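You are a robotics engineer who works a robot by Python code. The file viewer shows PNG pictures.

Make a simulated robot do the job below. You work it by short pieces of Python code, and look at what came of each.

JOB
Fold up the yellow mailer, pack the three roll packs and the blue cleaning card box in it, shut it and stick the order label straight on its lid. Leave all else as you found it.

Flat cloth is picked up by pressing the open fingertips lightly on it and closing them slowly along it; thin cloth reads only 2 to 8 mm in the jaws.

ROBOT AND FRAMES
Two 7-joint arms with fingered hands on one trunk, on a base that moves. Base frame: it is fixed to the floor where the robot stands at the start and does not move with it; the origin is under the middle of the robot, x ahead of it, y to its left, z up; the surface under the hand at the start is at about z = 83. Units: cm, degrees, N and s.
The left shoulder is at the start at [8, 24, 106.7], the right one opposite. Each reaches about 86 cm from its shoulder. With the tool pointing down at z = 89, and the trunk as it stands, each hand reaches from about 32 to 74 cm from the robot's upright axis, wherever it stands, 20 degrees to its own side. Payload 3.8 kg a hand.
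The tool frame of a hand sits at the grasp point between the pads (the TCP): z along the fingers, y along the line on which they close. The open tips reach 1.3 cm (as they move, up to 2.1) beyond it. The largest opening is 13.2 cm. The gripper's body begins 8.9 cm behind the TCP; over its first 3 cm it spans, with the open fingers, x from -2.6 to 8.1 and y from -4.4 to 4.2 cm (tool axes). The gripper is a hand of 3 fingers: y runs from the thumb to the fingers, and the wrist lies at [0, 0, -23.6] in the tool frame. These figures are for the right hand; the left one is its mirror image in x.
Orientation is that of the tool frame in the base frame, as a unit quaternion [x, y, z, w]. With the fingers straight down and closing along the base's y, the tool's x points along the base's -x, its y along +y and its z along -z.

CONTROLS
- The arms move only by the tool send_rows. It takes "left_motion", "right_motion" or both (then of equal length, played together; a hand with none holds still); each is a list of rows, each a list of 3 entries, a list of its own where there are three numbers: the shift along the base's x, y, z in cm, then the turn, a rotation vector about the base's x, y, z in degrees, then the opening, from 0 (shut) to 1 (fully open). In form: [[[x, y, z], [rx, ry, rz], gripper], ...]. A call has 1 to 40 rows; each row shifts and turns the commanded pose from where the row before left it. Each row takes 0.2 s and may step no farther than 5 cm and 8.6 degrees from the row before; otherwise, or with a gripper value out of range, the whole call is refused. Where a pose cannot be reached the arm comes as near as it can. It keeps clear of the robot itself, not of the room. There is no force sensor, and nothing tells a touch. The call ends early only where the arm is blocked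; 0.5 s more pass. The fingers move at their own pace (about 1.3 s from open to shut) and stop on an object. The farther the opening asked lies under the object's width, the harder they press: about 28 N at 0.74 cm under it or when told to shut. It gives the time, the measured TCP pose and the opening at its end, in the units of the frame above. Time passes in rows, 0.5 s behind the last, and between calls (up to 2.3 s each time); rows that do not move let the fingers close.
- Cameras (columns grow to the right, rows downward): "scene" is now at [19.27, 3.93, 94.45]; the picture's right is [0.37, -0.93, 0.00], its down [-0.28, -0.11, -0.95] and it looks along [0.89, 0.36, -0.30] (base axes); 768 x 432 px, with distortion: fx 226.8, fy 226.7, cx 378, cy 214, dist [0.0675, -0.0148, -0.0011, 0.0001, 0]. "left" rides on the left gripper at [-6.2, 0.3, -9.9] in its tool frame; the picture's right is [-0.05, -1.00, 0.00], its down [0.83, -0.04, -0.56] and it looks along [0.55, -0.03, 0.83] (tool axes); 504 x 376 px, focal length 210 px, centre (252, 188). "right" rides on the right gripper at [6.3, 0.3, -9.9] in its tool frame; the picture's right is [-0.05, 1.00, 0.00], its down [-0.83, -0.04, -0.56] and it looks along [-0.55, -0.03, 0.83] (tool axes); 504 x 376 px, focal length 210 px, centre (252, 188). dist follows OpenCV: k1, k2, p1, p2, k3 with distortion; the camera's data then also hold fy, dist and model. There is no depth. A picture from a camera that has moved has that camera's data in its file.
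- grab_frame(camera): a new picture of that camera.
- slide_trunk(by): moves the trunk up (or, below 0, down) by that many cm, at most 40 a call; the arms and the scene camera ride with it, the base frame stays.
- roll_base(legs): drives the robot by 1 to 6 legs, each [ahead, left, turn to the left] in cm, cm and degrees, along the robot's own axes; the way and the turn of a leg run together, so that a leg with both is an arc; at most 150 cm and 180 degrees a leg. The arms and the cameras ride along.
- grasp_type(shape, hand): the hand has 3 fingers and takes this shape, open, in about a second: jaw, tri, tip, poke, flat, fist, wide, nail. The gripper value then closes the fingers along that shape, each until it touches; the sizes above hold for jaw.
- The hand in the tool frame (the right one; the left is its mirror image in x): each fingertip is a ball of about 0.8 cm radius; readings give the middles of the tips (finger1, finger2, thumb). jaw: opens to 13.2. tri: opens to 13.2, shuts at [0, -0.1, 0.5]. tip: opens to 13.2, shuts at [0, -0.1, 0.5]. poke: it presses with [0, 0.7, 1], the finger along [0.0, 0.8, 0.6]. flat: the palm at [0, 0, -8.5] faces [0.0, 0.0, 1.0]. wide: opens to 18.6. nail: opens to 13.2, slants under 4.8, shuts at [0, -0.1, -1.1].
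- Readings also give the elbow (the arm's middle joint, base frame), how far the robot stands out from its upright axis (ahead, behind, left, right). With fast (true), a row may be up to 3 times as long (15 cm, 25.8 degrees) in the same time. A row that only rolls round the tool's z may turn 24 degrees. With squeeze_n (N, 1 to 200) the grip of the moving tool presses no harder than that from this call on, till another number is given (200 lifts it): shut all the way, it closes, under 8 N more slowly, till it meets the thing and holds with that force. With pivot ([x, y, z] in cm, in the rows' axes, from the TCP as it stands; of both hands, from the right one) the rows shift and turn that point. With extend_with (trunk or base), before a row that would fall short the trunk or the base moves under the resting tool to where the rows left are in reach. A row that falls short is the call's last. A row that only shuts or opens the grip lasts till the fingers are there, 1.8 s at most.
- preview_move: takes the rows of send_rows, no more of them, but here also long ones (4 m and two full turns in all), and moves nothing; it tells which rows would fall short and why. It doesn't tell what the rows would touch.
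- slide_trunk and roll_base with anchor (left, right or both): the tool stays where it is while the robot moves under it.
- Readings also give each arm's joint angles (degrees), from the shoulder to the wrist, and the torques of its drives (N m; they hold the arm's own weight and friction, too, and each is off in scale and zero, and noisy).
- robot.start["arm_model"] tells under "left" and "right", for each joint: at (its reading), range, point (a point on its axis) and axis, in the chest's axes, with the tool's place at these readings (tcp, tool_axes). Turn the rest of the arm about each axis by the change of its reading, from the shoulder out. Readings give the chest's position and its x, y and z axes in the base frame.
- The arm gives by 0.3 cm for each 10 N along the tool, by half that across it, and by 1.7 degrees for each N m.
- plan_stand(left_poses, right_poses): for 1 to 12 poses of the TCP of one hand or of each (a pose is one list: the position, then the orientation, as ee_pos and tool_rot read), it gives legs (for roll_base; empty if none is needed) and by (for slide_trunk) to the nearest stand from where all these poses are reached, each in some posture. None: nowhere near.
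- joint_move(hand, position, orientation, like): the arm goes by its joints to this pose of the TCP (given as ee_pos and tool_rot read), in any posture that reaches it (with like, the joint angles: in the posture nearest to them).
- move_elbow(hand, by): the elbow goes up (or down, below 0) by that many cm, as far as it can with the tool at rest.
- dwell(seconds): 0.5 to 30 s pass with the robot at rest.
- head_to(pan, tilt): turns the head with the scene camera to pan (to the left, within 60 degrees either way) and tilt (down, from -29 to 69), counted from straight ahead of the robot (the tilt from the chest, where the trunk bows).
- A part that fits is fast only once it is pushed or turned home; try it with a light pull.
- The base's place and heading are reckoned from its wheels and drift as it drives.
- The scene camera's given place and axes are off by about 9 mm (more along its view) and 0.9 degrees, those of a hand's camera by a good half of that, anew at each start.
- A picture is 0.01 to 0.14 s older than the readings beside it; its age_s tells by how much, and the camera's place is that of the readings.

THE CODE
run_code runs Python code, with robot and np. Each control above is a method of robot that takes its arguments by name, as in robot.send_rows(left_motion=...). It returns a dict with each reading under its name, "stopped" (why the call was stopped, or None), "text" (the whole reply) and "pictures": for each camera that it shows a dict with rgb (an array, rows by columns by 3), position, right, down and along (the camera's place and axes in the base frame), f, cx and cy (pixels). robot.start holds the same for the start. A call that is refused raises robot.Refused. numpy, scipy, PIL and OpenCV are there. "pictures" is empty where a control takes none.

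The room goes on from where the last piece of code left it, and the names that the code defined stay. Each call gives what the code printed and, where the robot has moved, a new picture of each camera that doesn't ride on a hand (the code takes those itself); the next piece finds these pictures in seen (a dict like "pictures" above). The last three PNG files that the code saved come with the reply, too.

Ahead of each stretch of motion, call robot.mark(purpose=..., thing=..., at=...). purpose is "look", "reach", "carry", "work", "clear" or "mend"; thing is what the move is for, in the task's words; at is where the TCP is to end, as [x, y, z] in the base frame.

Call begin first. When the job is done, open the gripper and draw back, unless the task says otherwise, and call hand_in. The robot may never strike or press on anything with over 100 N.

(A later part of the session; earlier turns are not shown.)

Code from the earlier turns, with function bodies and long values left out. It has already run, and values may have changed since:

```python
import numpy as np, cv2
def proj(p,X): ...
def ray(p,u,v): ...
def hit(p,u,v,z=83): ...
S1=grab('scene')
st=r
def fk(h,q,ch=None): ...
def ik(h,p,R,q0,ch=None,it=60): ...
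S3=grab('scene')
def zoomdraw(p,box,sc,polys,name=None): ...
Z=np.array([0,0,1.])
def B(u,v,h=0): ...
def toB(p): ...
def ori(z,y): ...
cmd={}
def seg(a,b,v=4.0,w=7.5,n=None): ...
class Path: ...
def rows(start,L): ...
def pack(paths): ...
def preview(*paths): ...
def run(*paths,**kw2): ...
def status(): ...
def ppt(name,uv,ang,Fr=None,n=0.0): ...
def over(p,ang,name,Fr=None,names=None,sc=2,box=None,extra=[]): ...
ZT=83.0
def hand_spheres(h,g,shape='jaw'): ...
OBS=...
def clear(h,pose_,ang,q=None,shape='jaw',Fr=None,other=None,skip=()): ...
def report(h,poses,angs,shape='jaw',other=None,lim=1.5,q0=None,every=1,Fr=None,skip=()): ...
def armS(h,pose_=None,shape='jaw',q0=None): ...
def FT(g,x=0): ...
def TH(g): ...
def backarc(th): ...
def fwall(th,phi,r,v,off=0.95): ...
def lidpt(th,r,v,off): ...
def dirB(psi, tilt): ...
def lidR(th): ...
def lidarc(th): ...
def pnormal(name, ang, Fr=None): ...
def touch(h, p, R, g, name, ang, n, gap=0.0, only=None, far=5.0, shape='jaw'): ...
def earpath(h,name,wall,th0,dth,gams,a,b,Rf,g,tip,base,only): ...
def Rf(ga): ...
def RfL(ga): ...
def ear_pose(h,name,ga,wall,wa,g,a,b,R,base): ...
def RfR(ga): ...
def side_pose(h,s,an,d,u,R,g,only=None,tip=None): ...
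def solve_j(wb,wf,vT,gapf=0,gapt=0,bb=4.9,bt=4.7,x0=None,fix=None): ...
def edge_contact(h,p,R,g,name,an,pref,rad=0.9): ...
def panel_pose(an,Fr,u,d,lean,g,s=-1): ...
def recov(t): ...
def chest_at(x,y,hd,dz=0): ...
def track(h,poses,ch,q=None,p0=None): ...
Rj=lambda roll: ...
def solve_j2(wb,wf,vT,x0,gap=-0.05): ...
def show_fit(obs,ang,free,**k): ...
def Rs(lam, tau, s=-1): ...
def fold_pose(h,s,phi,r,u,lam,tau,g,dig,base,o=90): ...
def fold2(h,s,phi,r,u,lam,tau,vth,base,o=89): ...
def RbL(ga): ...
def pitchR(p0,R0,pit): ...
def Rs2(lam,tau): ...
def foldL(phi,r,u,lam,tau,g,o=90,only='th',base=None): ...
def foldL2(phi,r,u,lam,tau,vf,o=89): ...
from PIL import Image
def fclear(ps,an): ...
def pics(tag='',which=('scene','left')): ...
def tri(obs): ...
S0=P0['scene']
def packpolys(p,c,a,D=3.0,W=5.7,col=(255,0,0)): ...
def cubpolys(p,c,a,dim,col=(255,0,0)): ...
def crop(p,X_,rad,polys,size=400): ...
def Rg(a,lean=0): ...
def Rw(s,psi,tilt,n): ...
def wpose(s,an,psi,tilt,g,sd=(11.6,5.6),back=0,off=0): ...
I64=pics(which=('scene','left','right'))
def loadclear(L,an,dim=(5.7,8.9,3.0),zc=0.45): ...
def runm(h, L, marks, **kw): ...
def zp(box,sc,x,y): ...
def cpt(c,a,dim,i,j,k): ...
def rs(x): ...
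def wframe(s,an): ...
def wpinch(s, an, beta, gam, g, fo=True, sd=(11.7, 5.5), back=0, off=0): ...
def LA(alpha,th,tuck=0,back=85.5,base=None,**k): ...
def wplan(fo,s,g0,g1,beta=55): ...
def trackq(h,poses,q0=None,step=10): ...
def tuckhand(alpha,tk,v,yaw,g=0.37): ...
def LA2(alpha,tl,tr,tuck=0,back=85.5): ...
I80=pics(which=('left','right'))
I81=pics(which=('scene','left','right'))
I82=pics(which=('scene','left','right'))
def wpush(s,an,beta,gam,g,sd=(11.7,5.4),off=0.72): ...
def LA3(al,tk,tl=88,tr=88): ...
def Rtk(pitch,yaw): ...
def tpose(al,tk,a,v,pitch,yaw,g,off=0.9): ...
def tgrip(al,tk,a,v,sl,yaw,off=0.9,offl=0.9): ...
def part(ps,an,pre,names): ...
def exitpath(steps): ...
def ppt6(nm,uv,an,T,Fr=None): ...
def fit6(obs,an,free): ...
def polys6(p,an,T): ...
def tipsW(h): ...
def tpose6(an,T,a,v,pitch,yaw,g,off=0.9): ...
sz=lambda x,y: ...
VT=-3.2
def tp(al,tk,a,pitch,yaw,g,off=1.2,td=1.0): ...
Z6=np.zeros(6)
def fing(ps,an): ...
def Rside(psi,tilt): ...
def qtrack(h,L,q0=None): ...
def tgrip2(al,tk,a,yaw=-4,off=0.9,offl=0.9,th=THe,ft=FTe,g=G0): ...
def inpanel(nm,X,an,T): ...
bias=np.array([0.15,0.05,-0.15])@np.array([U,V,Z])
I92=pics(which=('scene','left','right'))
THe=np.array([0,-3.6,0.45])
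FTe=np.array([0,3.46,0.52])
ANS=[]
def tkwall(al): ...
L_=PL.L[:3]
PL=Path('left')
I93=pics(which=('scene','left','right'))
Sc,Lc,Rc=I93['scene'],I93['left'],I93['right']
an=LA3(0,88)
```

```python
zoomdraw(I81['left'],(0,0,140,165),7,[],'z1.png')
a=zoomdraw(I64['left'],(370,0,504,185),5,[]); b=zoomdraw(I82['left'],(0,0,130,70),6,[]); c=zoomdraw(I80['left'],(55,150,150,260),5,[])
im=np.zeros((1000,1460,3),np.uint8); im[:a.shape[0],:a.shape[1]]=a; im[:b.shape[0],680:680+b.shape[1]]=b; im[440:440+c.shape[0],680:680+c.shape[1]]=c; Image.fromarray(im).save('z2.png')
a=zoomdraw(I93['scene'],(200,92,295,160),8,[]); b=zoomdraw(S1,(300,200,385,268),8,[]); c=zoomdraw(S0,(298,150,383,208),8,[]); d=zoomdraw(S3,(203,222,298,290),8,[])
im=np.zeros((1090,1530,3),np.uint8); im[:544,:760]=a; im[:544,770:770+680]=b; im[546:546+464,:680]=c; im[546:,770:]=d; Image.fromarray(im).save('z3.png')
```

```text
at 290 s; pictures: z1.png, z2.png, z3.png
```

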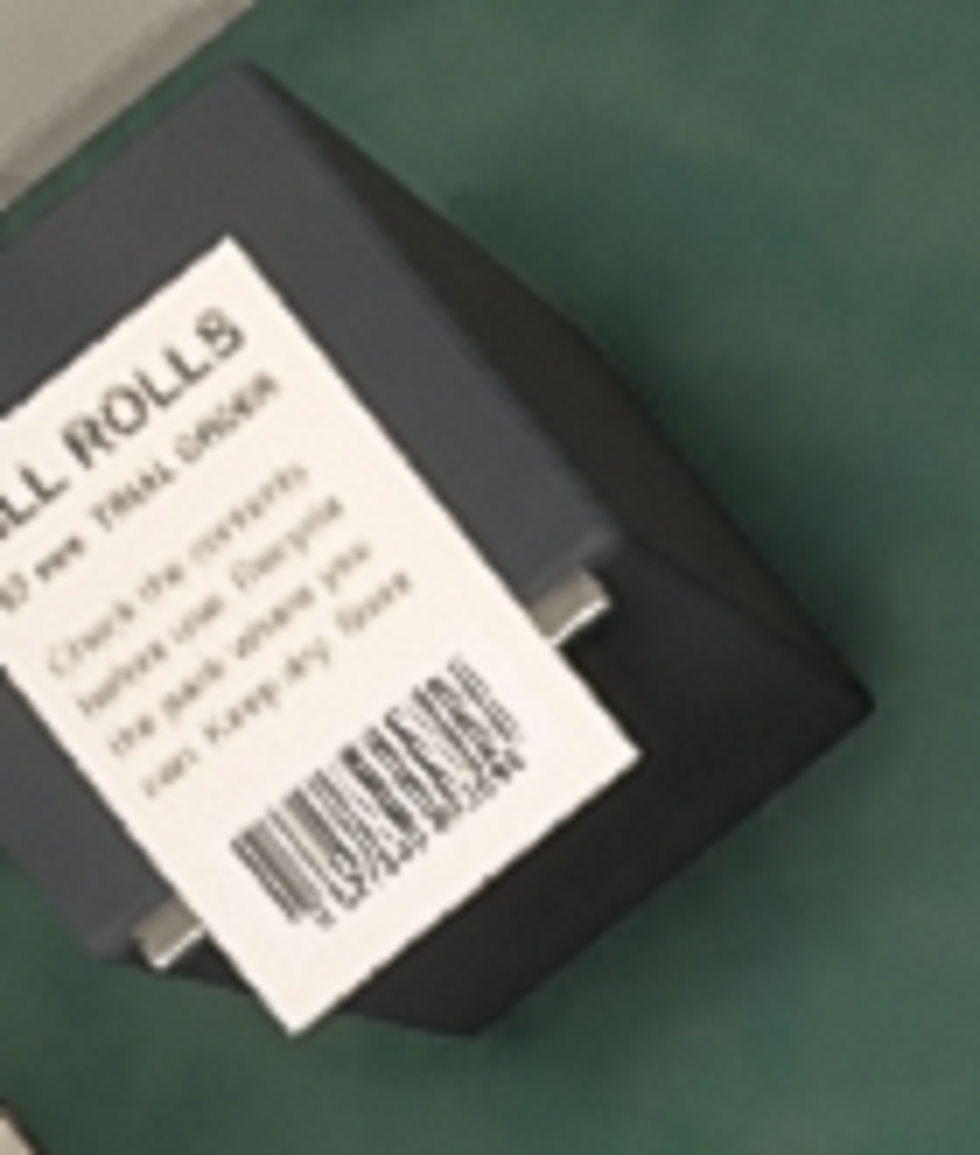

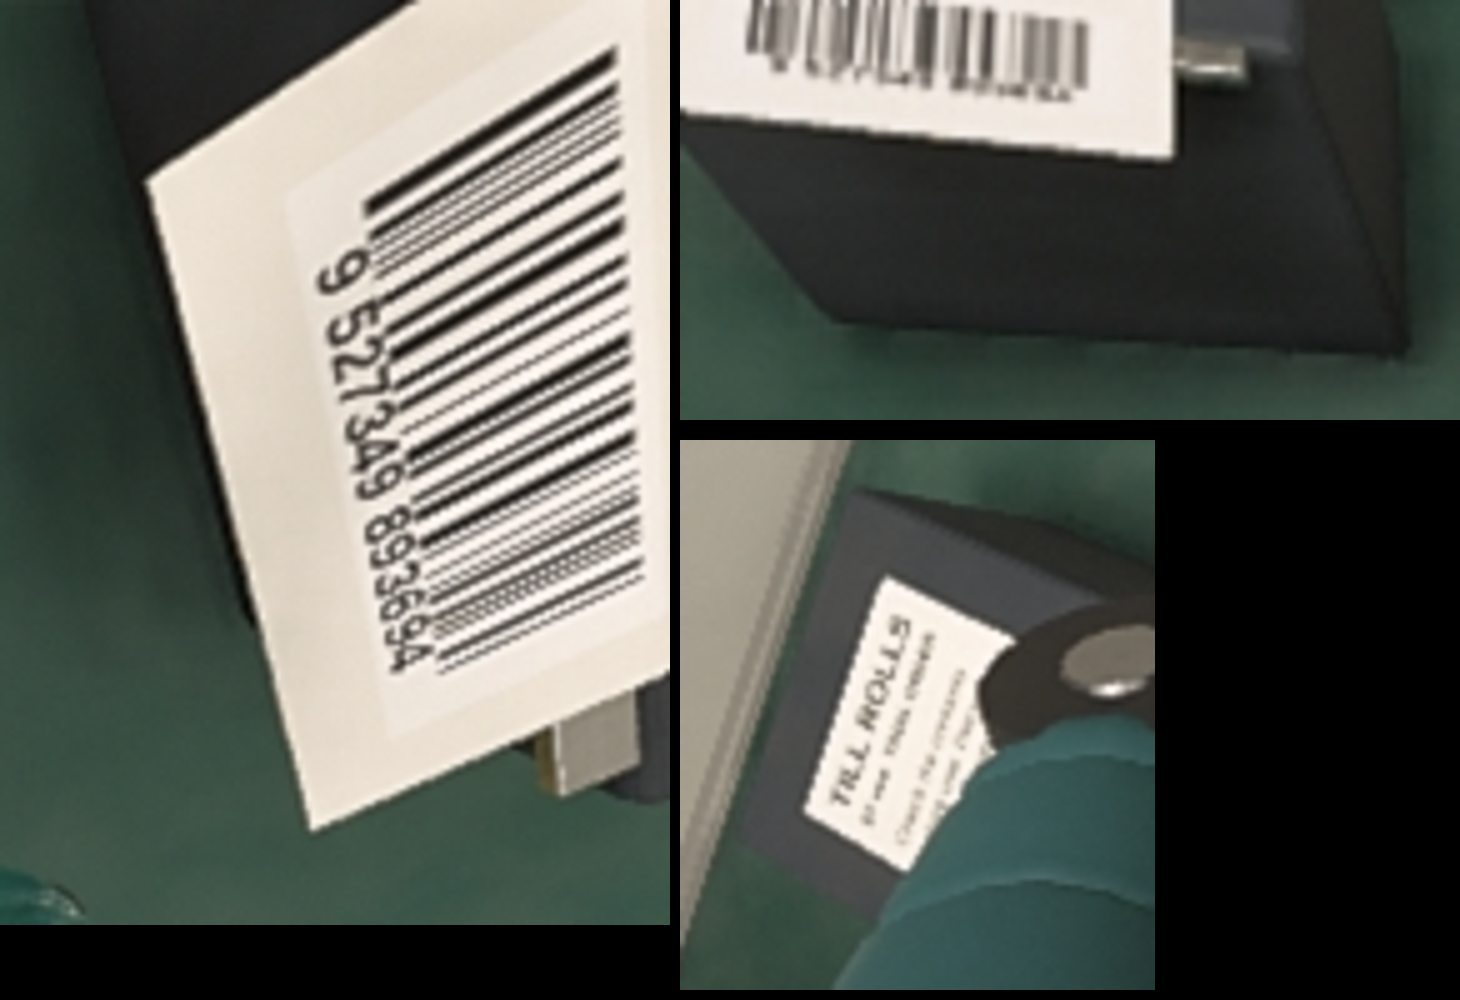

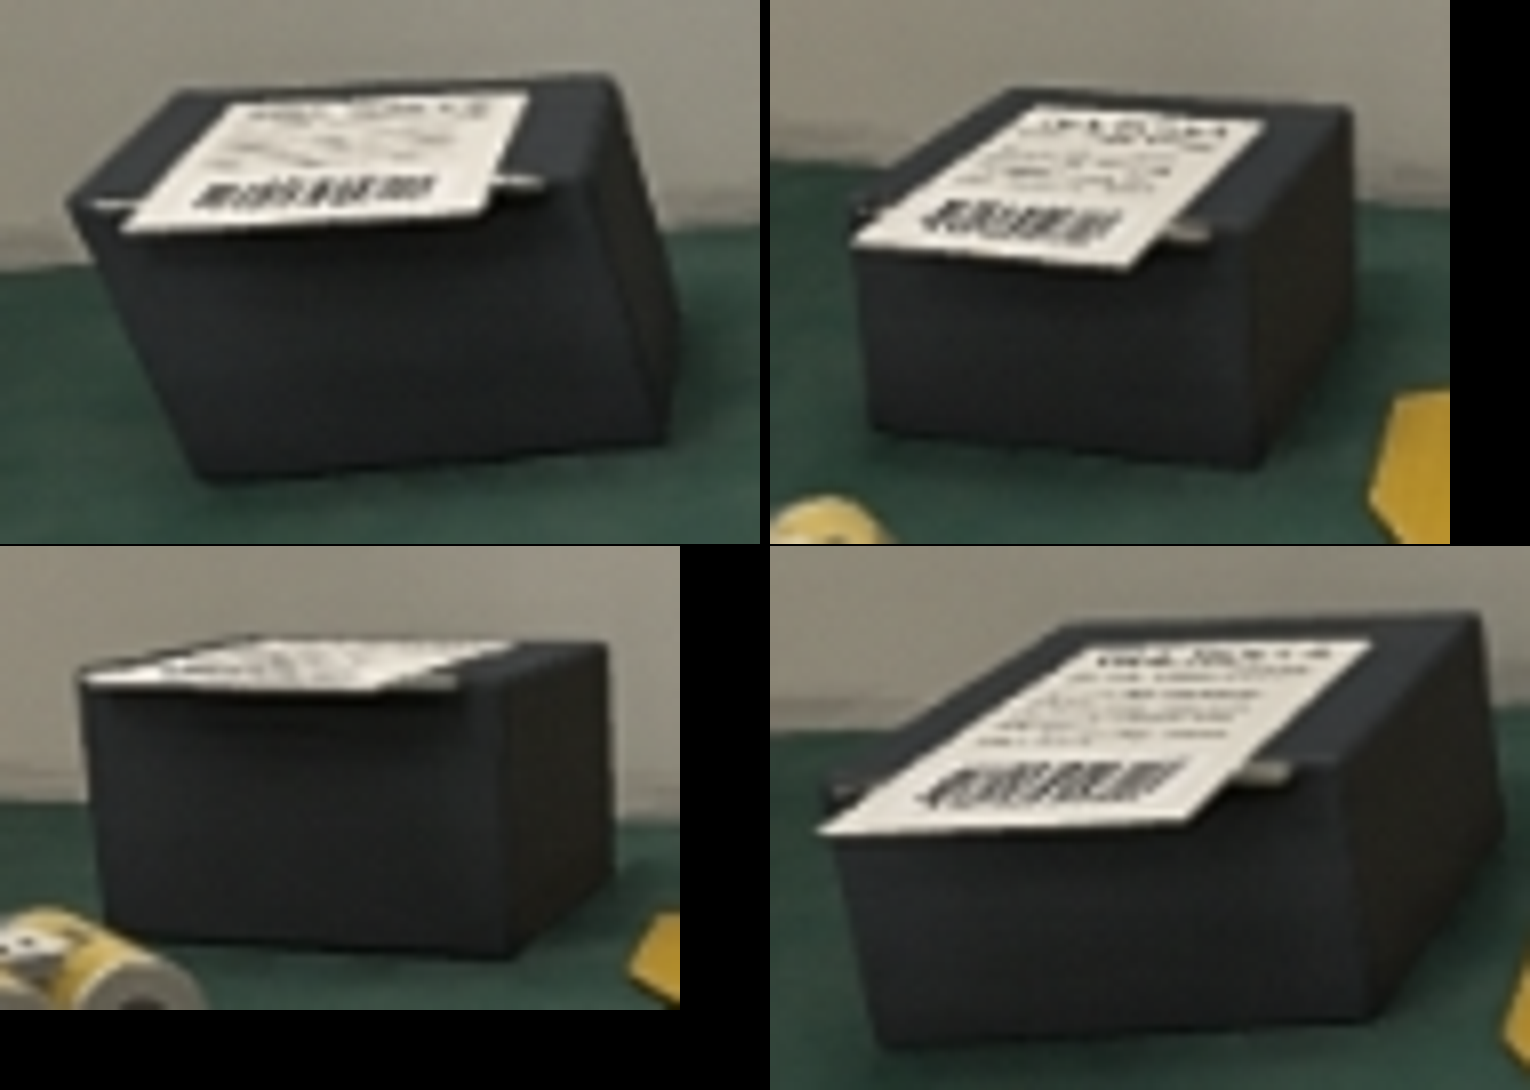

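```python
def tri2(obs):
    A_=np.zeros((3,3));b_=np.zeros(3)
    for p,q in obs:
        d=ray(p,*q); d=d/np.linalg.norm(d); M=np.eye(3)-np.outer(d,d); A_+=M; b_+=M@p['position']
    X_=np.linalg.solve(A_,b_)
    return X_.round(2),[round(float(np.linalg.norm(proj(p,X_[None])[0]-np.array(q))),1) for p,q in obs]
a81=lambda x,y:(I81['left'],zp((0,0),7,x,y)); a64=lambda x,y:(I64['left'],zp((370,0),5,x,y)); a82=lambda x,y:(I82['left'],zp((0,0),6,x-680,y)); a80=lambda x,y:(I80['left'],zp((55,150),5,x-680,y-440))
s93=lambda x,y:(I93['scene'],zp((200,92),8,x,y))
print('near right',tri2([a81(642,754),a64(311,832),a82(1171,159)]),tri2([a81(642,754),a64(311,832),a82(1171,159),s93(482,215)]))
print('near left',tri2([a81(294,1037),a64(145,182)]),tri2([a81(294,1037),a64(145,182),s93(120,233)]))
print('far right',tri2([a81(229,235),a80(887,575),s93(530,93)]))
print('far left',tri2([a80(803,812),s93(228,98)]))
print('bar right front',tri2([a81(611,603),a64(561,797),a82(1247,80)]))
print('printer bottom front right',tri2([a81(875,710),a82(1408,354),s93(667,440)]), hit(*(lambda t:(t[0],*t[1]))(a81(875,710)),ZT).round(2))
for zz in (89.3,89.6,89.9):
    Q=[hit(t[0],*t[1],zz) for t in (a81(642,754),a81(294,1037),a81(229,235),a81(611,603),a81(160,968),a81(625,540),a81(90,955))]
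    print(zz,[q[:2].round(2).tolist() for q in Q])
```

```text
near right (array([58.29, 26.74, 90.35]), [1.4, 3.3, 1.3]) (array([58.27, 26.8 , 90.35]), [1.7, 3.8, 0.7, 0.8])
near left (array([57.29, 34.36, 90.27]), [1.0, 2.9]) (array([57.22, 34.43, 90.35]), [1.5, 3.8, 1.1])
far right (array([69.38, 28.42, 90.54]), [2.0, 1.0, 0.4])
far left (array([68.04, 36.01, 90.82]), [0.3, 0.3])
bar right front (array([60.91, 25.92, 90.27]), [1.5, 5.0, 1.1])
printer bottom front right (array([61.62, 25.18, 83.32]), [0.4, 0.1, 0.2]) [61.84 25.22 83.  ]
89.3 [[58.98, 27.13], [57.86, 35.11], [70.91, 28.87], [61.6, 26.25], [60.18, 36.59], [62.44, 25.46], [61.04, 37.58]]
89.6 [[58.75, 26.98], [57.65, 34.87], [70.55, 28.7], [61.34, 26.11], [59.94, 36.33], [62.17, 25.34], [60.79, 37.31]]
89.9 [[58.53, 26.84], [57.43, 34.63], [70.18, 28.54], [61.09, 25.98], [59.7, 36.08], [61.91, 25.21], [60.54, 37.04]]
at 290 s; pictures: none, as the robot has not moved
```

```python
aLb=8.0; eL=np.array([np.cos(np.radians(aLb)),np.sin(np.radians(aLb)),0]); fL=np.cross(Z,eL)
NL=np.array([57.77,30.6,90.4])   # middle of the near edge
def Rlab(az,pitch):
    e=np.array([np.cos(np.radians(az)),np.sin(np.radians(az)),0]); b=np.radians(pitch)
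    return ori(np.cos(b)*e-np.sin(b)*Z,np.sin(b)*e+np.cos(b)*Z)
OBS['printer']=(np.array([66.8,31.9,86.7]),np.array([6.0,6.5,3.7]))
A20=LA3(-1,88)
for pitch in (6,12,18):
    RL=Rlab(aLb,pitch); pG=NL+1.3*eL-0.45*RL[:,2]; pPre=pG-4.5*RL[:,2]
    p0=cmd['left'][0]
    PL=Path('left').to(p0+2*Z,n=1)
    PL.curve([p0+6*Z,B(2,14,18),pPre-7*RL[:,2]+2*Z,pPre],RL,0.27,n=16,r1=0.9)
    Q=qtrack('left',PL.L+[(pG,RL,.2)]); print(pitch,Q[-1].round(0),Q[:,4].min().round(0),Q[:,5].min().round(0))
    preview(PL)
report('left',PL.L,A20,lim=3,other=armS('right'))
```

```text
6 [ 102.   28. -144.   80. -161.   72.  -25.    2.] -161.0 72.0
17 rows: left hand would fall short: row 16 (row 16: joint 3, 5 at its end (1 is at the shoulder); short by 3.0 cm and 3.0 degrees; another posture of the arm reaches the last pose; with extend_with the robot looks for a place from which the rows are in reach)
left fingertips at the last pose, as now bent (base frame): [[55.5, 29.0, 95.7], [55.1, 31.4, 95.6], [54.2, 30.0, 86.2]]
12 [ 105.   31. -144.   83. -161.   66.  -27.    2.] -161.0 66.0
17 rows: left hand would fall short: row 16 (row 16: joint 3, 5 at its end (1 is at the shoulder); short by 1.1 cm and 1.0 degrees; another posture of the arm reaches the last pose; with extend_with the robot looks for a place from which the rows are in reach)
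left fingertips at the last pose, as now bent (base frame): [[56.1, 29.1, 96.0], [55.7, 31.4, 95.9], [53.8, 30.0, 86.8]]
18 [ 108.   34. -144.   85. -161.   59.  -28.    1.] -161.0 59.0
17 rows: every row is in reach
left fingertips at the last pose, as now bent (base frame): [[56.7, 29.2, 96.4], [56.3, 31.5, 96.3], [53.5, 29.9, 87.4]]
0 [-7.6 -3.1 11.2] q [103, 15, -80, 75, -88, 84, -89]  {'lid': (1.67, 'f1d')}
1 [-6.6 -1.5 13.2] q [105, 19, -80, 81, -90, 84, -86]  {}
2 [-5.3  0.8 14.1] q [106, 24, -82, 88, -93, 84, -83]  {}
3 [-3.8  3.2 14.6] q [107, 28, -83, 94, -97, 84, -80]  {}
4 [-2.3  5.6 15. ] q [107, 32, -85, 99, -102, 83, -78]  {}
5 [-0.7  8.  15.2] q [107, 35, -87, 104, -107, 83, -75]  {}
6 [ 0.8 10.4 15.2] q [107, 39, -89, 108, -112, 83, -73]  {}
7 [ 2.5 12.8 15.1] q [106, 42, -92, 112, -118, 82, -71]  {}
8 [ 4.1 15.1 14.9] q [106, 45, -94, 114, -125, 82, -69]  {}
9 [ 5.8 17.4 14.7] q [104, 48, -97, 117, -132, 82, -67]  {}
10 [ 7.6 19.6 14.3] q [103, 50, -100, 118, -140, 82, -65]  {}
11 [ 9.4 21.8 13.8] q [101, 52, -103, 118, -148, 81, -63]  {}
12 [11.3 23.8 13.1] q [99, 54, -105, 117, -156, 81, -61]  {}
13 [13.2 25.8 12.4] q [104, 51, -118, 114, -161, 78, -50]  {}
14 [15.3 27.5 11.5] q [117, 38, -143, 109, -161, 72, -26]  {}
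15 [17.5 28.9 10.3] q [114, 37, -144, 104, -161, 71, -26] IKERR 0.7 {}
16 [19.8 29.7  8.9] q [112, 36, -144, 97, -161, 67, -27] IKERR 1.0 {}
at 290 s; pictures: scene
```

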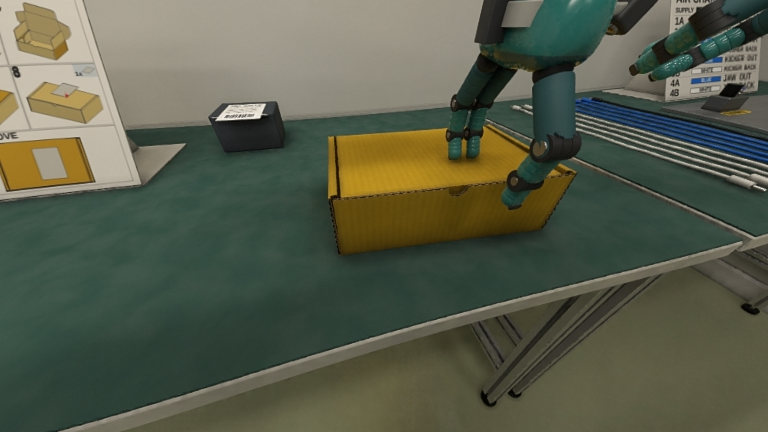

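```python
def Rlab2(az,pitch,up=True):
    R=Rlab(az,pitch); return R if up else R@np.diag([-1,-1,1])
qn=np.array(st['left_joint angles']); p0,R0,g0=cmd['left']
def jpath(q0,q1,g,n=16):
    out=[]
    for t in np.linspace(0,1,n+1):
        q=q0+(q1-q0)*t; pp,RR,_,_=fk('left',q); out.append(((pp,RR,g),q))
    return out
oth=armS('right')
for up,seed in ((True,[50,50,-30,85,0,-50,100]),(False,[50,50,-30,85,0,-50,-80]),(False,[75,50,-60,85,-10,-50,-70])):
    RL=Rlab2(aLb,12,up); pG=NL+1.3*eL-0.45*RL[:,2]; pPre=pG-6*RL[:,2]
    q1,e=ik('left',pPre,RL,seed); qg,e2=ik('left',pG,RL,q1)
    Rp=Rlab2(3.35,32 if up else 39,up); pP=B(-4.1,0,10.3)-0.45*Rp[:,2]
    Q=qtrack('left',seg((pG,RL,0),(pP,Rp,0),4,8,None),qg)
    print('up',up,'pre',q1.round(0),round(e,2),'place',Q[-1].round(0))
    qs,_=ik('left',p0+7*Z,R0,qn)
    for ps,q in jpath(qs,q1,0.3)[::2]:
        c=clear('left',ps,A20,q,other=oth); k=min(c,key=lambda k:c[k][0]); print('   ',toB(ps[0]).round(0),k,c[k])
```

```text
up True pre [ 44.  44. -49. 100. -23. -68.  86.] 0.02 place [  56.   -0.  -60.  101.  -18. -112.   75.    0.]
    [-8. -3. 16.] front (6.59, 'thd')
    [-11.  -9.  15.] front (4.17, 'f2d')
    [-11. -13.  18.] other (2.93, 'thd')
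    [ -8. -15.  22.] other (1.87, 'f1d')
    [ -1. -13.  25.] other (5.35, 'f2d')
    [ 8. -6. 25.] lid (7.11, 'cam')
    [15.  4. 22.] lid (5.14, 'cam')
    [19. 16. 16.] sL (3.17, 'cam')
    [18. 30.  9.] table (3.41, 'thp')
up False pre [ 44.  44. -49. 100. -23. -68. -94.] 0.02 place [  52.   -5.  -51.  101.  -20. -112. -115.    0.]
    [-8. -3. 16.] front (6.59, 'thd')
    [-11.  -9.  15.] front (4.38, 'f2d')
    [-11. -13.  18.] other (2.99, 'f1d')
    [ -8. -15.  22.] other (1.58, 'thd')
    [ -1. -13.  25.] other (7.01, 'thd')
    [ 8. -6. 25.] sL (9.22, 'wrist')
    [15.  4. 22.] lid (7.32, 'f2p')
    [19. 16. 16.] oL (5.33, 'f2p')
    [18. 30.  9.] table (3.31, 'f1p')
up False pre [ 59.  52. -72. 101. -16. -74. -77.] 0.0 place [  80.   10.  -74.  102.   20. -112.  -77.    0.]
    [-8. -3. 16.] front (6.59, 'thd')
    [-10.  -8.  15.] lid (4.28, 'f2d')
    [-10. -12.  17.] front (5.07, 'f2d')
    [ -6. -13.  20.] other (1.29, 'thd')
    [  0. -12.  22.] other (7.33, 'thd')
    [ 8. -6. 22.] lid (7.07, 'f2p')
    [15.  3. 19.] lid (5.07, 'f2p')
    [19. 16. 14.] oL (4.51, 'f2p')
    [18. 30.  9.] table (3.3, 'f1p')
at 290 s; pictures: none, as the robot has not moved
```

```python
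def thumbclear(ps,X0,e,n,L=11.1,dep=1.2):
    # label plate from the near edge on; distance of the hand's links (not the tip balls) to it
    c,r_,tag=hand_spheres('left',0.0,'jaw'); X=c@ps[1].T+ps[0]; out={}
    a=(X-X0)@e; b=(X-X0)@n; d=np.hypot(np.maximum(np.maximum(-dep-a,a-(L-dep)),0),b)-r_
    return [(tag[i],round(float(d[i]),2)) for i in np.argsort(d)[:5]]
for up in (True,False):
  for pk,pp_ in ((24,32),(30,35),(35,39)):
    RL=Rlab2(aLb,pk,up); pG=NL+1.2*eL-0.45*RL[:,2]; pPre=pG-4.5*eL
    PL=Path('left').to(p0+2*Z,n=1)
    if up: PL.curve([p0+6*Z,B(2,14,18),pPre-7*eL+2*Z,pPre],RL,0.27,n=16,r1=0.9)
    else: PL.curve([p0+6*Z,B(-2,8,18),B(3,15,17)],Rlab2(aLb+90,90,True),0.4,n=12).curve([B(8,24,15),pPre-4*eL+2*Z,pPre],RL,0.27,n=14)
    PL.to(pG,n=2); n1=len(PL.L)
    Rp=Rlab2(3.35,pp_,up); pP=B(-4.1,0,10.3)-0.45*Rp[:,2]
    PL.to(pG+7*Z,n=2).to(pP+6*Z,Rp,n=9).to(pP,n=2)
    Q=qtrack('left',PL.L); n,kw=pack([PL]); 
    t=robot.preview_move(**({k:v for k,v in kw.items()} if n<=40 else {'left_motion':rows(PL.start,PL.L[1::2]+PL.L[-1:])}))['text'].split('\n')[0]
    c=clear('left',(pP,Rp,0),A20)
    print(up,pk,pp_,'pick',Q[n1-1].round(0),'place',Q[-1].round(0),t[:120],'| lid',c['lid'],'front',c['front'])
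    print('     ',thumbclear((pG,RL,0),NL+1.2*eL,eL,Z))
```

```text
True 24 32 pick [ 110.   37. -144.   87. -161.   52.  -30.    0.] place [ 128.    1. -118.  101. -120.   79.  -32.    0.] every row is in reach | lid (0.36, 'thd') front (0.5, 'thm')
      [('thd', -0.11), ('f1d', -0.04), ('f2d', -0.04), ('thd', -0.0), ('thd', 0.01)]
True 30 35 pick [  95.   51. -113.   87. -158.   53.  -62.    0.] place [ 109.   10. -101.  102. -133.   95.  -48.    0.] every row is in reach | lid (0.38, 'thd') front (0.71, 'thm')
      [('thd', -0.22), ('f1d', -0.09), ('f2d', -0.09), ('thd', -0.07), ('thd', -0.04)]
True 35 39 pick [  90.   53. -101.   86. -152.   53.  -76.    0.] place [ 103.   13.  -94.  102. -136.   98.  -55.    0.] every row is in reach | lid (0.41, 'thd') front (0.99, 'thm')
      [('thd', -0.32), ('f1d', -0.13), ('f2d', -0.13), ('thd', -0.13), ('thd', -0.08)]
False 24 32 pick [ 110.   37. -144.   87. -161.   52.  150.    0.] place [ 128.    1. -118.  101. -120.   79.  148.    0.] left hand would fall short: row 13, 14 (row 13: joint 5 at its end (1 is at the shoulder); short by 1.6 cm and 7.0 degre | lid (0.09, 'f1m') front (-0.12, 'f1m')
      [('thd', -0.04), ('f1d', -0.0), ('f2d', -0.0), ('f1d', 0.06), ('f2d', 0.06)]
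False 30 35 pick [  95.   51. -113.   87. -158.   53.  118.    0.] place [ 108.   10. -101.  102. -134.   95.  132.    0.] every row is in reach | lid (0.29, 'f1m') front (0.1, 'f1m')
      [('thd', -0.09), ('f1d', -0.05), ('f2d', -0.05), ('f1d', -0.04), ('f2d', -0.04)]
False 35 39 pick [  75.   53.  -77.   86. -156.   59.   89.    0.] place [  88.   12.  -81.  102. -151.  108.  112.    0.] every row is in reach | lid (0.41, 'f1d') front (0.41, 'f1m')
      [('f1d', -0.15), ('f2d', -0.15), ('thd', -0.13), ('f1d', -0.08), ('f2d', -0.08)]
at 290 s; pictures: scene
```

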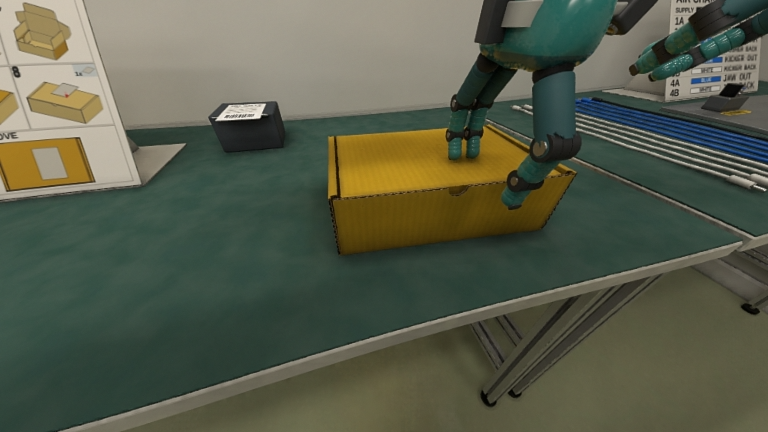

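```python
status()
P=pics(which=('scene','left','right'))
import inspect
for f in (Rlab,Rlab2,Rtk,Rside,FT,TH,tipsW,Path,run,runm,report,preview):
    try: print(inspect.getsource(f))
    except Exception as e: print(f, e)
print(NL,eL,aLb)
```

```text
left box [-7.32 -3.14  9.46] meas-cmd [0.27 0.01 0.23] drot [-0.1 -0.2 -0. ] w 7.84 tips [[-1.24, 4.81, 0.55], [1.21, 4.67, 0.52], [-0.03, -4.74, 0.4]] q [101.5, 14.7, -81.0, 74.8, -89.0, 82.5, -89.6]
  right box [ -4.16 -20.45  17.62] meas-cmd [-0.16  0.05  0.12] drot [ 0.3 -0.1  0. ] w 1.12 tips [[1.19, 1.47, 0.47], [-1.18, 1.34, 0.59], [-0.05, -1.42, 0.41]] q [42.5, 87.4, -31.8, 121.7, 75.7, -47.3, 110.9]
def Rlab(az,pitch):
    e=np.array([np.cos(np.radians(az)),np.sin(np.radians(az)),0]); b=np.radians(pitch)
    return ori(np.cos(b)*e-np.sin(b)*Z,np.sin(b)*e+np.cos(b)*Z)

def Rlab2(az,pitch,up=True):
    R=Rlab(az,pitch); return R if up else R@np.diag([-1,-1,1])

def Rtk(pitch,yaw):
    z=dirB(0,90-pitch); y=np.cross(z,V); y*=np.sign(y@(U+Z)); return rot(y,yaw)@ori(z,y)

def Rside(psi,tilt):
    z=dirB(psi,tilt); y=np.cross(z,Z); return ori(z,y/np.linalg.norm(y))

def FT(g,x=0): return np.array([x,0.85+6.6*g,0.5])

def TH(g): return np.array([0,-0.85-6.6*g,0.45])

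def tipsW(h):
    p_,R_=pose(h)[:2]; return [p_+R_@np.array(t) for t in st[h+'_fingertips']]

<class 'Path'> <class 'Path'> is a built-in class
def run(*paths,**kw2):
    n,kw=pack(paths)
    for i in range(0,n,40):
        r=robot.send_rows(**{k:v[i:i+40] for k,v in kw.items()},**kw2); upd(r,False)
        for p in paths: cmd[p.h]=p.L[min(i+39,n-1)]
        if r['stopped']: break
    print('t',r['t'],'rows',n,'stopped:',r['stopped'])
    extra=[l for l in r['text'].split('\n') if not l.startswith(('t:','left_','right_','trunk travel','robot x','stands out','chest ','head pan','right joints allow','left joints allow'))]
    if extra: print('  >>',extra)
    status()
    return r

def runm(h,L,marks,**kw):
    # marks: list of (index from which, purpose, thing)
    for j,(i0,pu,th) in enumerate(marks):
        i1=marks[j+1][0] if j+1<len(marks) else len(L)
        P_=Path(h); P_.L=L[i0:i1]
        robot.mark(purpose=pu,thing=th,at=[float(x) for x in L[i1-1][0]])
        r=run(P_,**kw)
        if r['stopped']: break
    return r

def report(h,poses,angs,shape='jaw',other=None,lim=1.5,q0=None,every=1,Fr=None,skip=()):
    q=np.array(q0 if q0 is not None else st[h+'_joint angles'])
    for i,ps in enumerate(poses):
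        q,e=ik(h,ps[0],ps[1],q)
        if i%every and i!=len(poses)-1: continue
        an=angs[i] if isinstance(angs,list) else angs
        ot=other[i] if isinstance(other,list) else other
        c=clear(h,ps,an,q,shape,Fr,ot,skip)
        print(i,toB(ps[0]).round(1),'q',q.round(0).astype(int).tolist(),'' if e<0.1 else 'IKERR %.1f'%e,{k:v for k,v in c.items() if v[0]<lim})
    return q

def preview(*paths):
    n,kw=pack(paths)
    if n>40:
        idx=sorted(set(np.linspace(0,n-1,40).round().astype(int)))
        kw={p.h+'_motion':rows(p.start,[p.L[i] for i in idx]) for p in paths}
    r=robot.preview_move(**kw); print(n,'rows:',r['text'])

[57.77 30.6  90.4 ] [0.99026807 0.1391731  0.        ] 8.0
at 290 s; pictures: s.png, l.png, r.png
```

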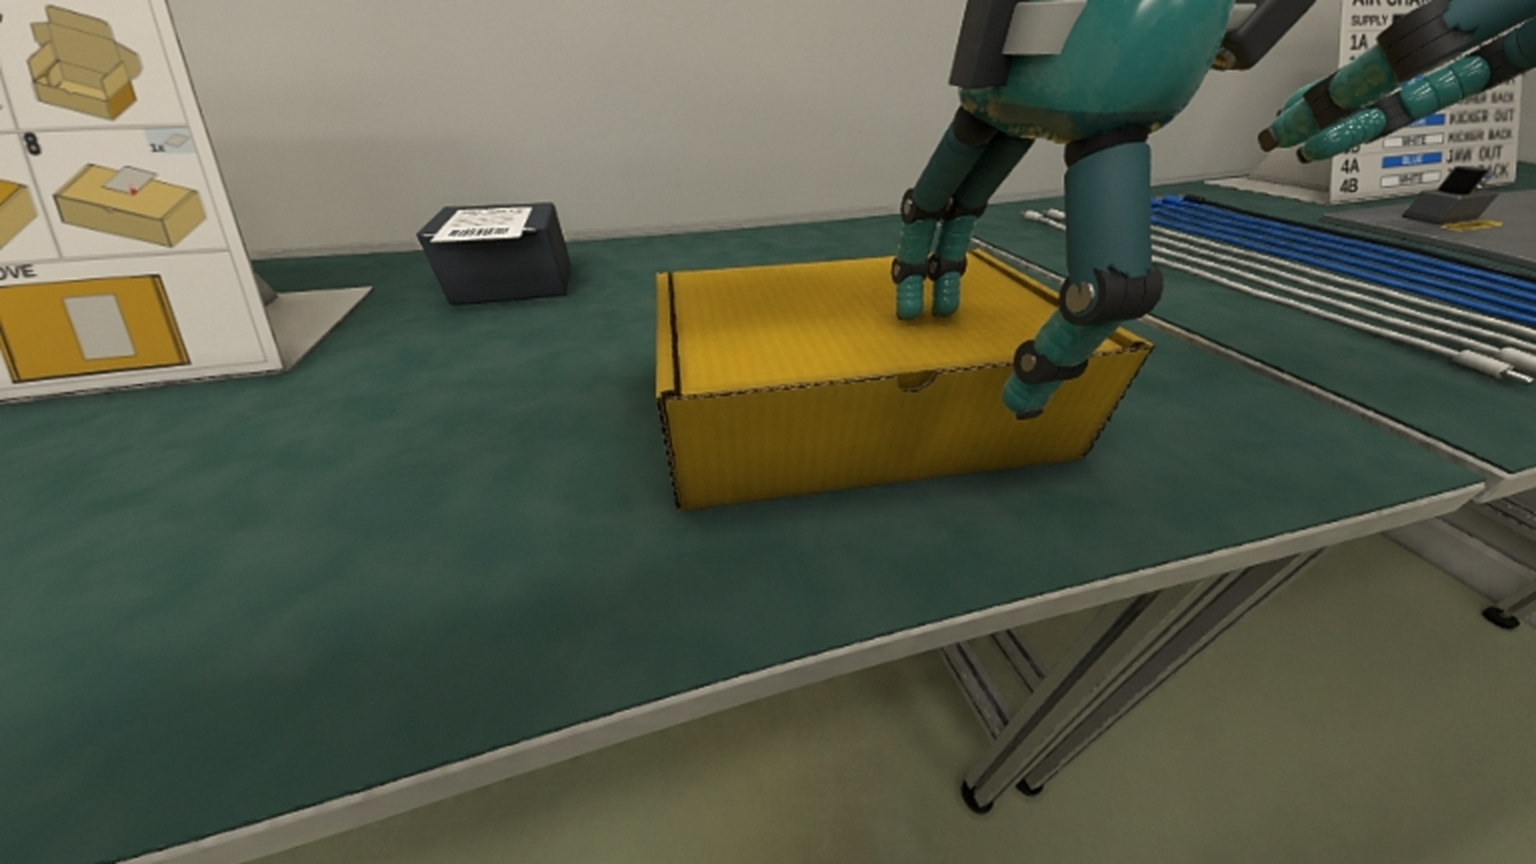

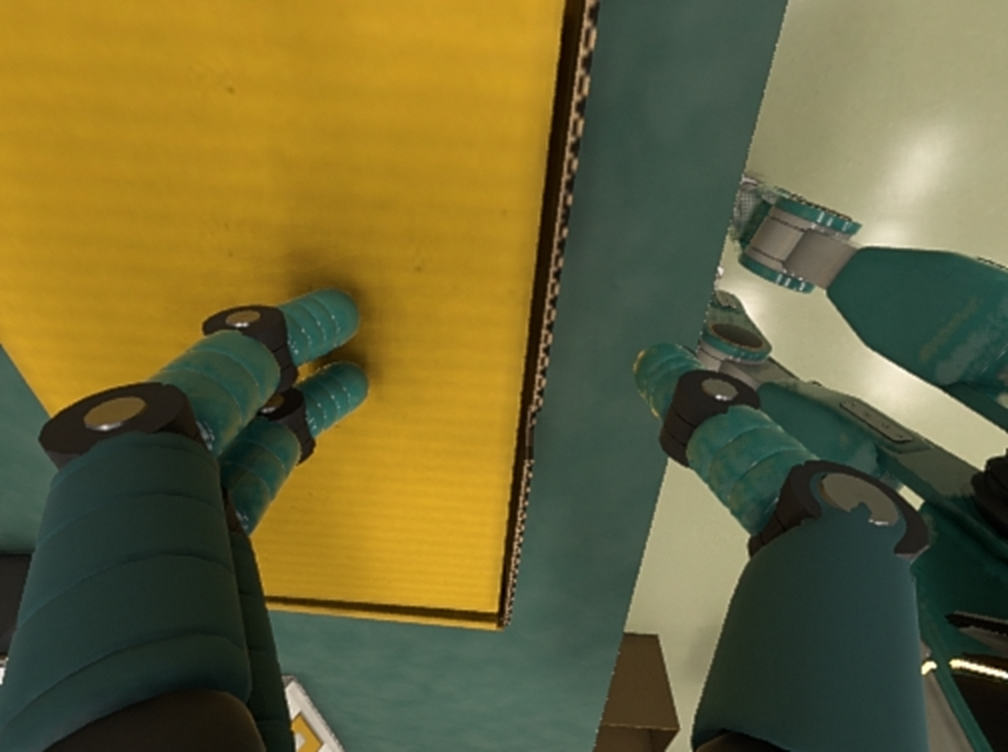

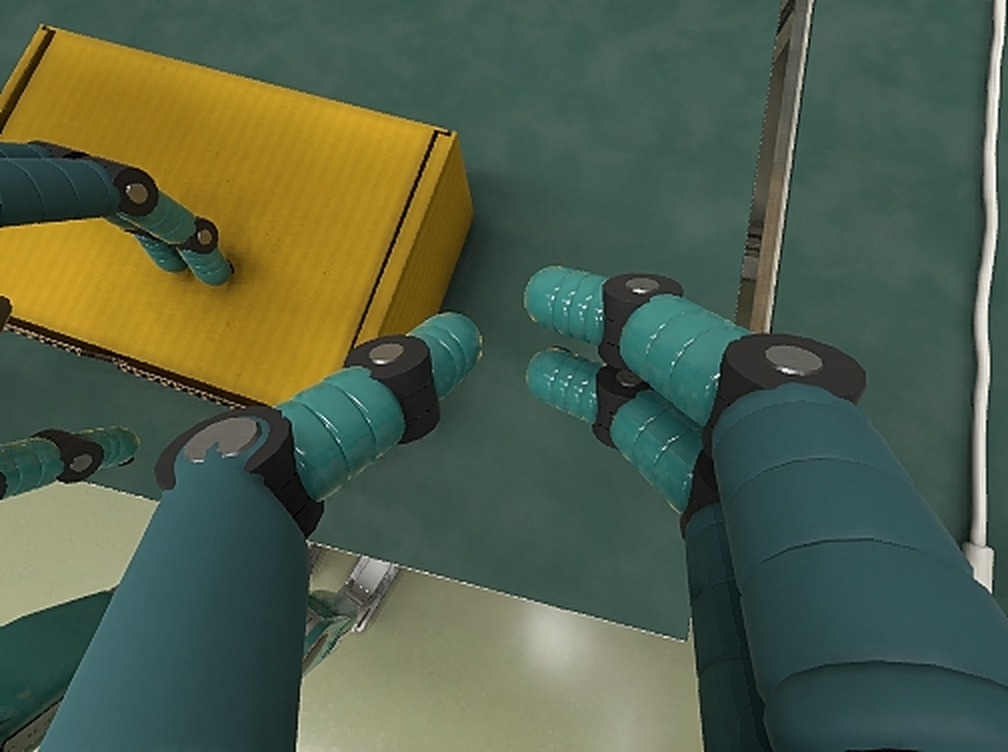

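```python
from PIL import Image
S=P['scene']
im=Image.fromarray(S['rgb'])
im.crop((0,50,160,200)).resize((1120,1050),Image.LANCZOS).save('a.png')
im.crop((190,85,310,165)).resize((1200,800),Image.LANCZOS).save('b.png')
print(OBS)
```

```text
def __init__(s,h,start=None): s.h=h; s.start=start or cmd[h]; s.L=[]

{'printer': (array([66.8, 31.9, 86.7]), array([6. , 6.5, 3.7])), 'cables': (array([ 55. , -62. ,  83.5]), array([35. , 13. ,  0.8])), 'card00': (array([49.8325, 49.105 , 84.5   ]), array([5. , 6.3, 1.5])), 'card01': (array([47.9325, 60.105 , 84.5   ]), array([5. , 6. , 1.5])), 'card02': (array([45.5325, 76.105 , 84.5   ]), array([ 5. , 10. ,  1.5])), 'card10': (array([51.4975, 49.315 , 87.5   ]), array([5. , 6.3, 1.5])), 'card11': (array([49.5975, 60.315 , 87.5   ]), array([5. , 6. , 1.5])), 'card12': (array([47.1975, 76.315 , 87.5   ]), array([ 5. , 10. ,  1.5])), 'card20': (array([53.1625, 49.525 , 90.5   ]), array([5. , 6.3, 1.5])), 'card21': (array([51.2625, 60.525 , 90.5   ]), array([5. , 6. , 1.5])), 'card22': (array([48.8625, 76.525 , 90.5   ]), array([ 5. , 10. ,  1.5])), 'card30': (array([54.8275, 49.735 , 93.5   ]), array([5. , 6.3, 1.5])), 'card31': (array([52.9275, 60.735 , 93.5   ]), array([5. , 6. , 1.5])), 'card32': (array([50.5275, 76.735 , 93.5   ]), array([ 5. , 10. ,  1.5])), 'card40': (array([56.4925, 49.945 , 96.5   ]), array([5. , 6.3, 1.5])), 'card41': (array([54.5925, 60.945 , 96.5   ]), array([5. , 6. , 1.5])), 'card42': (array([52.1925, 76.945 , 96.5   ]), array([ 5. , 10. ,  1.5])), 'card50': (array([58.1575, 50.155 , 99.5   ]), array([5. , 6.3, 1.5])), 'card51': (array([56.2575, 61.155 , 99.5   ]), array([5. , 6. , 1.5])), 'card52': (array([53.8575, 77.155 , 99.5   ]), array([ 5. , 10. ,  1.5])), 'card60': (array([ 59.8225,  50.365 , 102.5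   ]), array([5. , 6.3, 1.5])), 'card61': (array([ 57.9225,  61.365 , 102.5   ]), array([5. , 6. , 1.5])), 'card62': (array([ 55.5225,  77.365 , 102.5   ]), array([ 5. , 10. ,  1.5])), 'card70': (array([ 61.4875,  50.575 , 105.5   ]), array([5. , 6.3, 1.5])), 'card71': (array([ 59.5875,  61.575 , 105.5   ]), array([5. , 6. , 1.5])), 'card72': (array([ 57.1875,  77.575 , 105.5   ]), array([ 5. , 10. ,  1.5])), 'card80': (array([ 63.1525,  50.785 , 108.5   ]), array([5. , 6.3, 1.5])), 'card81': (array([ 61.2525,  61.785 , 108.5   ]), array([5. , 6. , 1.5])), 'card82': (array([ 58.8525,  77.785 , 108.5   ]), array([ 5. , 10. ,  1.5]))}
at 290 s; pictures: a.png, b.png
```

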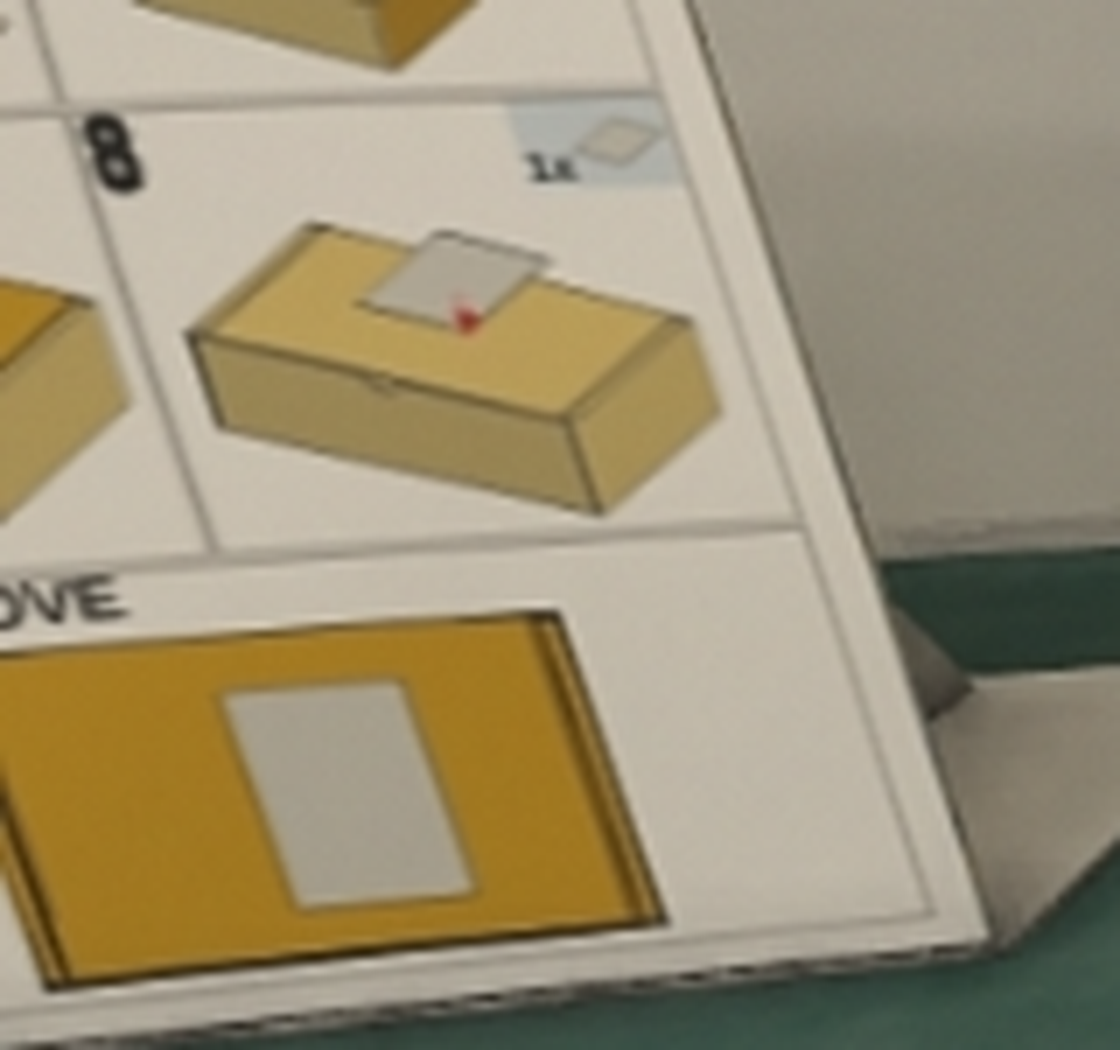

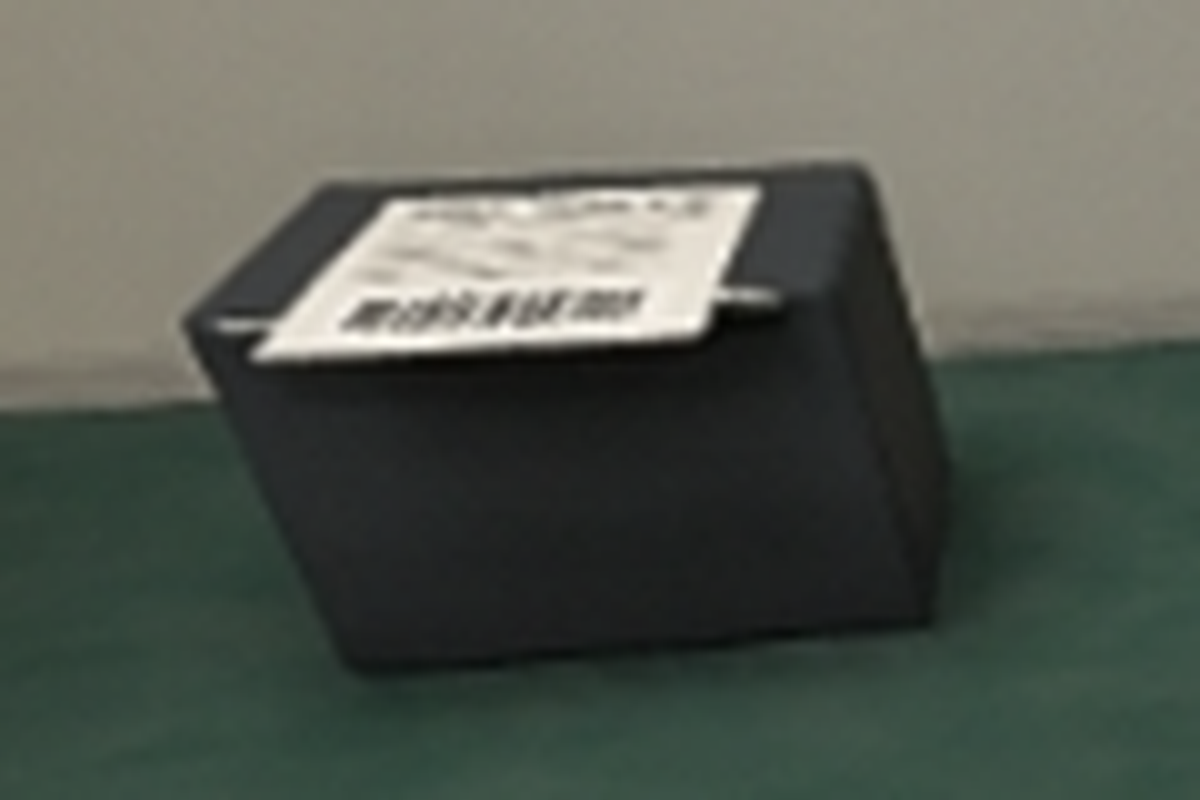

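```python
def und(p,q):
    d=ray(p,*q); return np.array([d@p['right'],d@p['down']])/(d@p['along'])
f7=lambda x,y:(x/7-0.5,50+y/7-0.5)
TR,BR,BL=[und(S,f7(*q)) for q in ((557,612),(665,920),(50,990))]
Tm=und(S,f7(5,655)); Lm=und(S,f7(3,815))
h_=lambda a:np.r_[a,1]
TL=np.cross(np.cross(h_(TR),h_(Tm)),np.cross(h_(BL),h_(Lm))); TL=TL[:2]/TL[2]
H=cv2.getPerspectiveTransform(np.float32([TL,TR,BR,BL]),np.float32([[-13,8.5],[13,8.5],[13,-8.5],[-13,-8.5]]))
for q in ((221,692),(403,680),(476,890),(302,910)):
    x=H@h_(und(S,f7(*q))); print((x[:2]/x[2]).round(2))
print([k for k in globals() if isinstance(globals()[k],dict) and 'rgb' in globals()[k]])
```

```text
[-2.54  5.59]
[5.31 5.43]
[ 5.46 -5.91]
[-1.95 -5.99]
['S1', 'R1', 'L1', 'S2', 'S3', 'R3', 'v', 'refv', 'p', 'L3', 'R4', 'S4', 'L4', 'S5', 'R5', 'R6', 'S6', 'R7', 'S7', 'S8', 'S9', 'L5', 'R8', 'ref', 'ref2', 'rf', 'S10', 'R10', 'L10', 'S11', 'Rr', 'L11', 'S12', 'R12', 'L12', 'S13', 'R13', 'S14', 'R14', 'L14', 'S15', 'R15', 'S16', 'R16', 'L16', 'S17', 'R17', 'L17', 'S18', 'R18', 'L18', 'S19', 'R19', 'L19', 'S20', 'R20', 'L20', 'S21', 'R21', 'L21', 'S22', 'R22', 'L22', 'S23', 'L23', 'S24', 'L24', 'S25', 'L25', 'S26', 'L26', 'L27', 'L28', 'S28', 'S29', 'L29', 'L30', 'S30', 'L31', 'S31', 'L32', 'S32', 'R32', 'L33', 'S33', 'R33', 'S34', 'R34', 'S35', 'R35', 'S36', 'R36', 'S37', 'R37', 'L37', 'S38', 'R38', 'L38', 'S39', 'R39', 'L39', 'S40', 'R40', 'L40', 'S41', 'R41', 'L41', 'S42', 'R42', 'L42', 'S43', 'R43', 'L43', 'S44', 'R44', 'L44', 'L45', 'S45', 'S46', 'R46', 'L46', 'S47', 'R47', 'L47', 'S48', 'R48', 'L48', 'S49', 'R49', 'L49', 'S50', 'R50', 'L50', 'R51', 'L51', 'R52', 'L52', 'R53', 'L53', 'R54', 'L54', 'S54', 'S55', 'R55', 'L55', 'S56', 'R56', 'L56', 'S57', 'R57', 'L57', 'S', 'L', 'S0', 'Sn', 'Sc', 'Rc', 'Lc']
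at 290 s; pictures: none, as the robot has not moved
```

```python
cardpt=np.array([44.5,58,86.])
c=[]
for k,p_ in list(globals().items()):
    if isinstance(p_,dict) and 'rgb' in p_ and 'position' in p_:
        try:
            uv=proj(p_,cardpt)[0]; hh,ww=p_['rgb'].shape[:2]
            if 30<uv[0]<ww-30 and 20<uv[1]<hh-10: c.append((k,uv.round(),round(float(np.linalg.norm(cardpt-p_['position'])),1)))
        except Exception as e: pass
print(c)
```

```text
[('S1', array([168., 253.]), 62.7), ('S10', array([ 58., 147.]), 75.7), ('S11', array([ 58., 147.]), 75.7), ('S12', array([ 59., 147.]), 75.8), ('R12', array([ 76., 277.]), 80.3), ('S13', array([ 59., 147.]), 75.8), ('R13', array([129., 313.]), 81.2), ('S14', array([ 59., 147.]), 75.8), ('R14', array([204., 330.]), 81.0), ('S15', array([ 59., 147.]), 75.8), ('R15', array([144., 318.]), 81.1), ('S16', array([ 59., 147.]), 75.8), ('R16', array([117., 348.]), 81.5), ('S17', array([ 59., 147.]), 75.8), ('S18', array([ 59., 148.]), 75.9), ('S19', array([ 59., 148.]), 75.9), ('S20', array([ 60., 148.]), 76.0), ('S21', array([ 59., 148.]), 75.8), ('S22', array([ 59., 148.]), 75.8), ('S23', array([ 59., 148.]), 75.8), ('S24', array([ 59., 148.]), 75.9), ('S25', array([ 60., 148.]), 75.9), ('S26', array([ 59., 148.]), 75.9), ('S28', array([ 59., 147.]), 75.8), ('S29', array([ 59., 147.]), 75.8), ('S30', array([ 59., 147.]), 75.8), ('S31', array([ 59., 148.]), 75.8), ('S32', array([ 58., 147.]), 75.8), ('S33', array([ 59., 147.]), 75.8), ('S34', array([ 58., 147.]), 75.8), ('S35', array([ 59., 147.]), 75.8), ('S36', array([ 57., 146.]), 75.7), ('S37', array([ 58., 147.]), 75.8), ('R37', array([369., 131.]), 88.4), ('S38', array([ 58., 147.]), 75.7), ('R38', array([368., 131.]), 88.4), ('S39', array([ 58., 147.]), 75.8), ('S40',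 array([ 58., 148.]), 75.8), ('S0', array([159., 187.]), 60.3)]
at 290 s; pictures: none, as the robot has not moved
```

```python
for k,nm in (('S0','a.png'),('S1','b.png')):
    p_=globals()[k]; uv=proj(p_,cardpt)[0]
    x0,y0=int(uv[0]-90),int(uv[1]-90)
    print(k,x0,y0)
    Image.fromarray(p_['rgb']).crop((x0,y0,x0+200,y0+130)).resize((1400,910),Image.LANCZOS).save(nm)
```

```text
S0 68 97
S1 77 163
at 290 s; pictures: a.png, b.png
```

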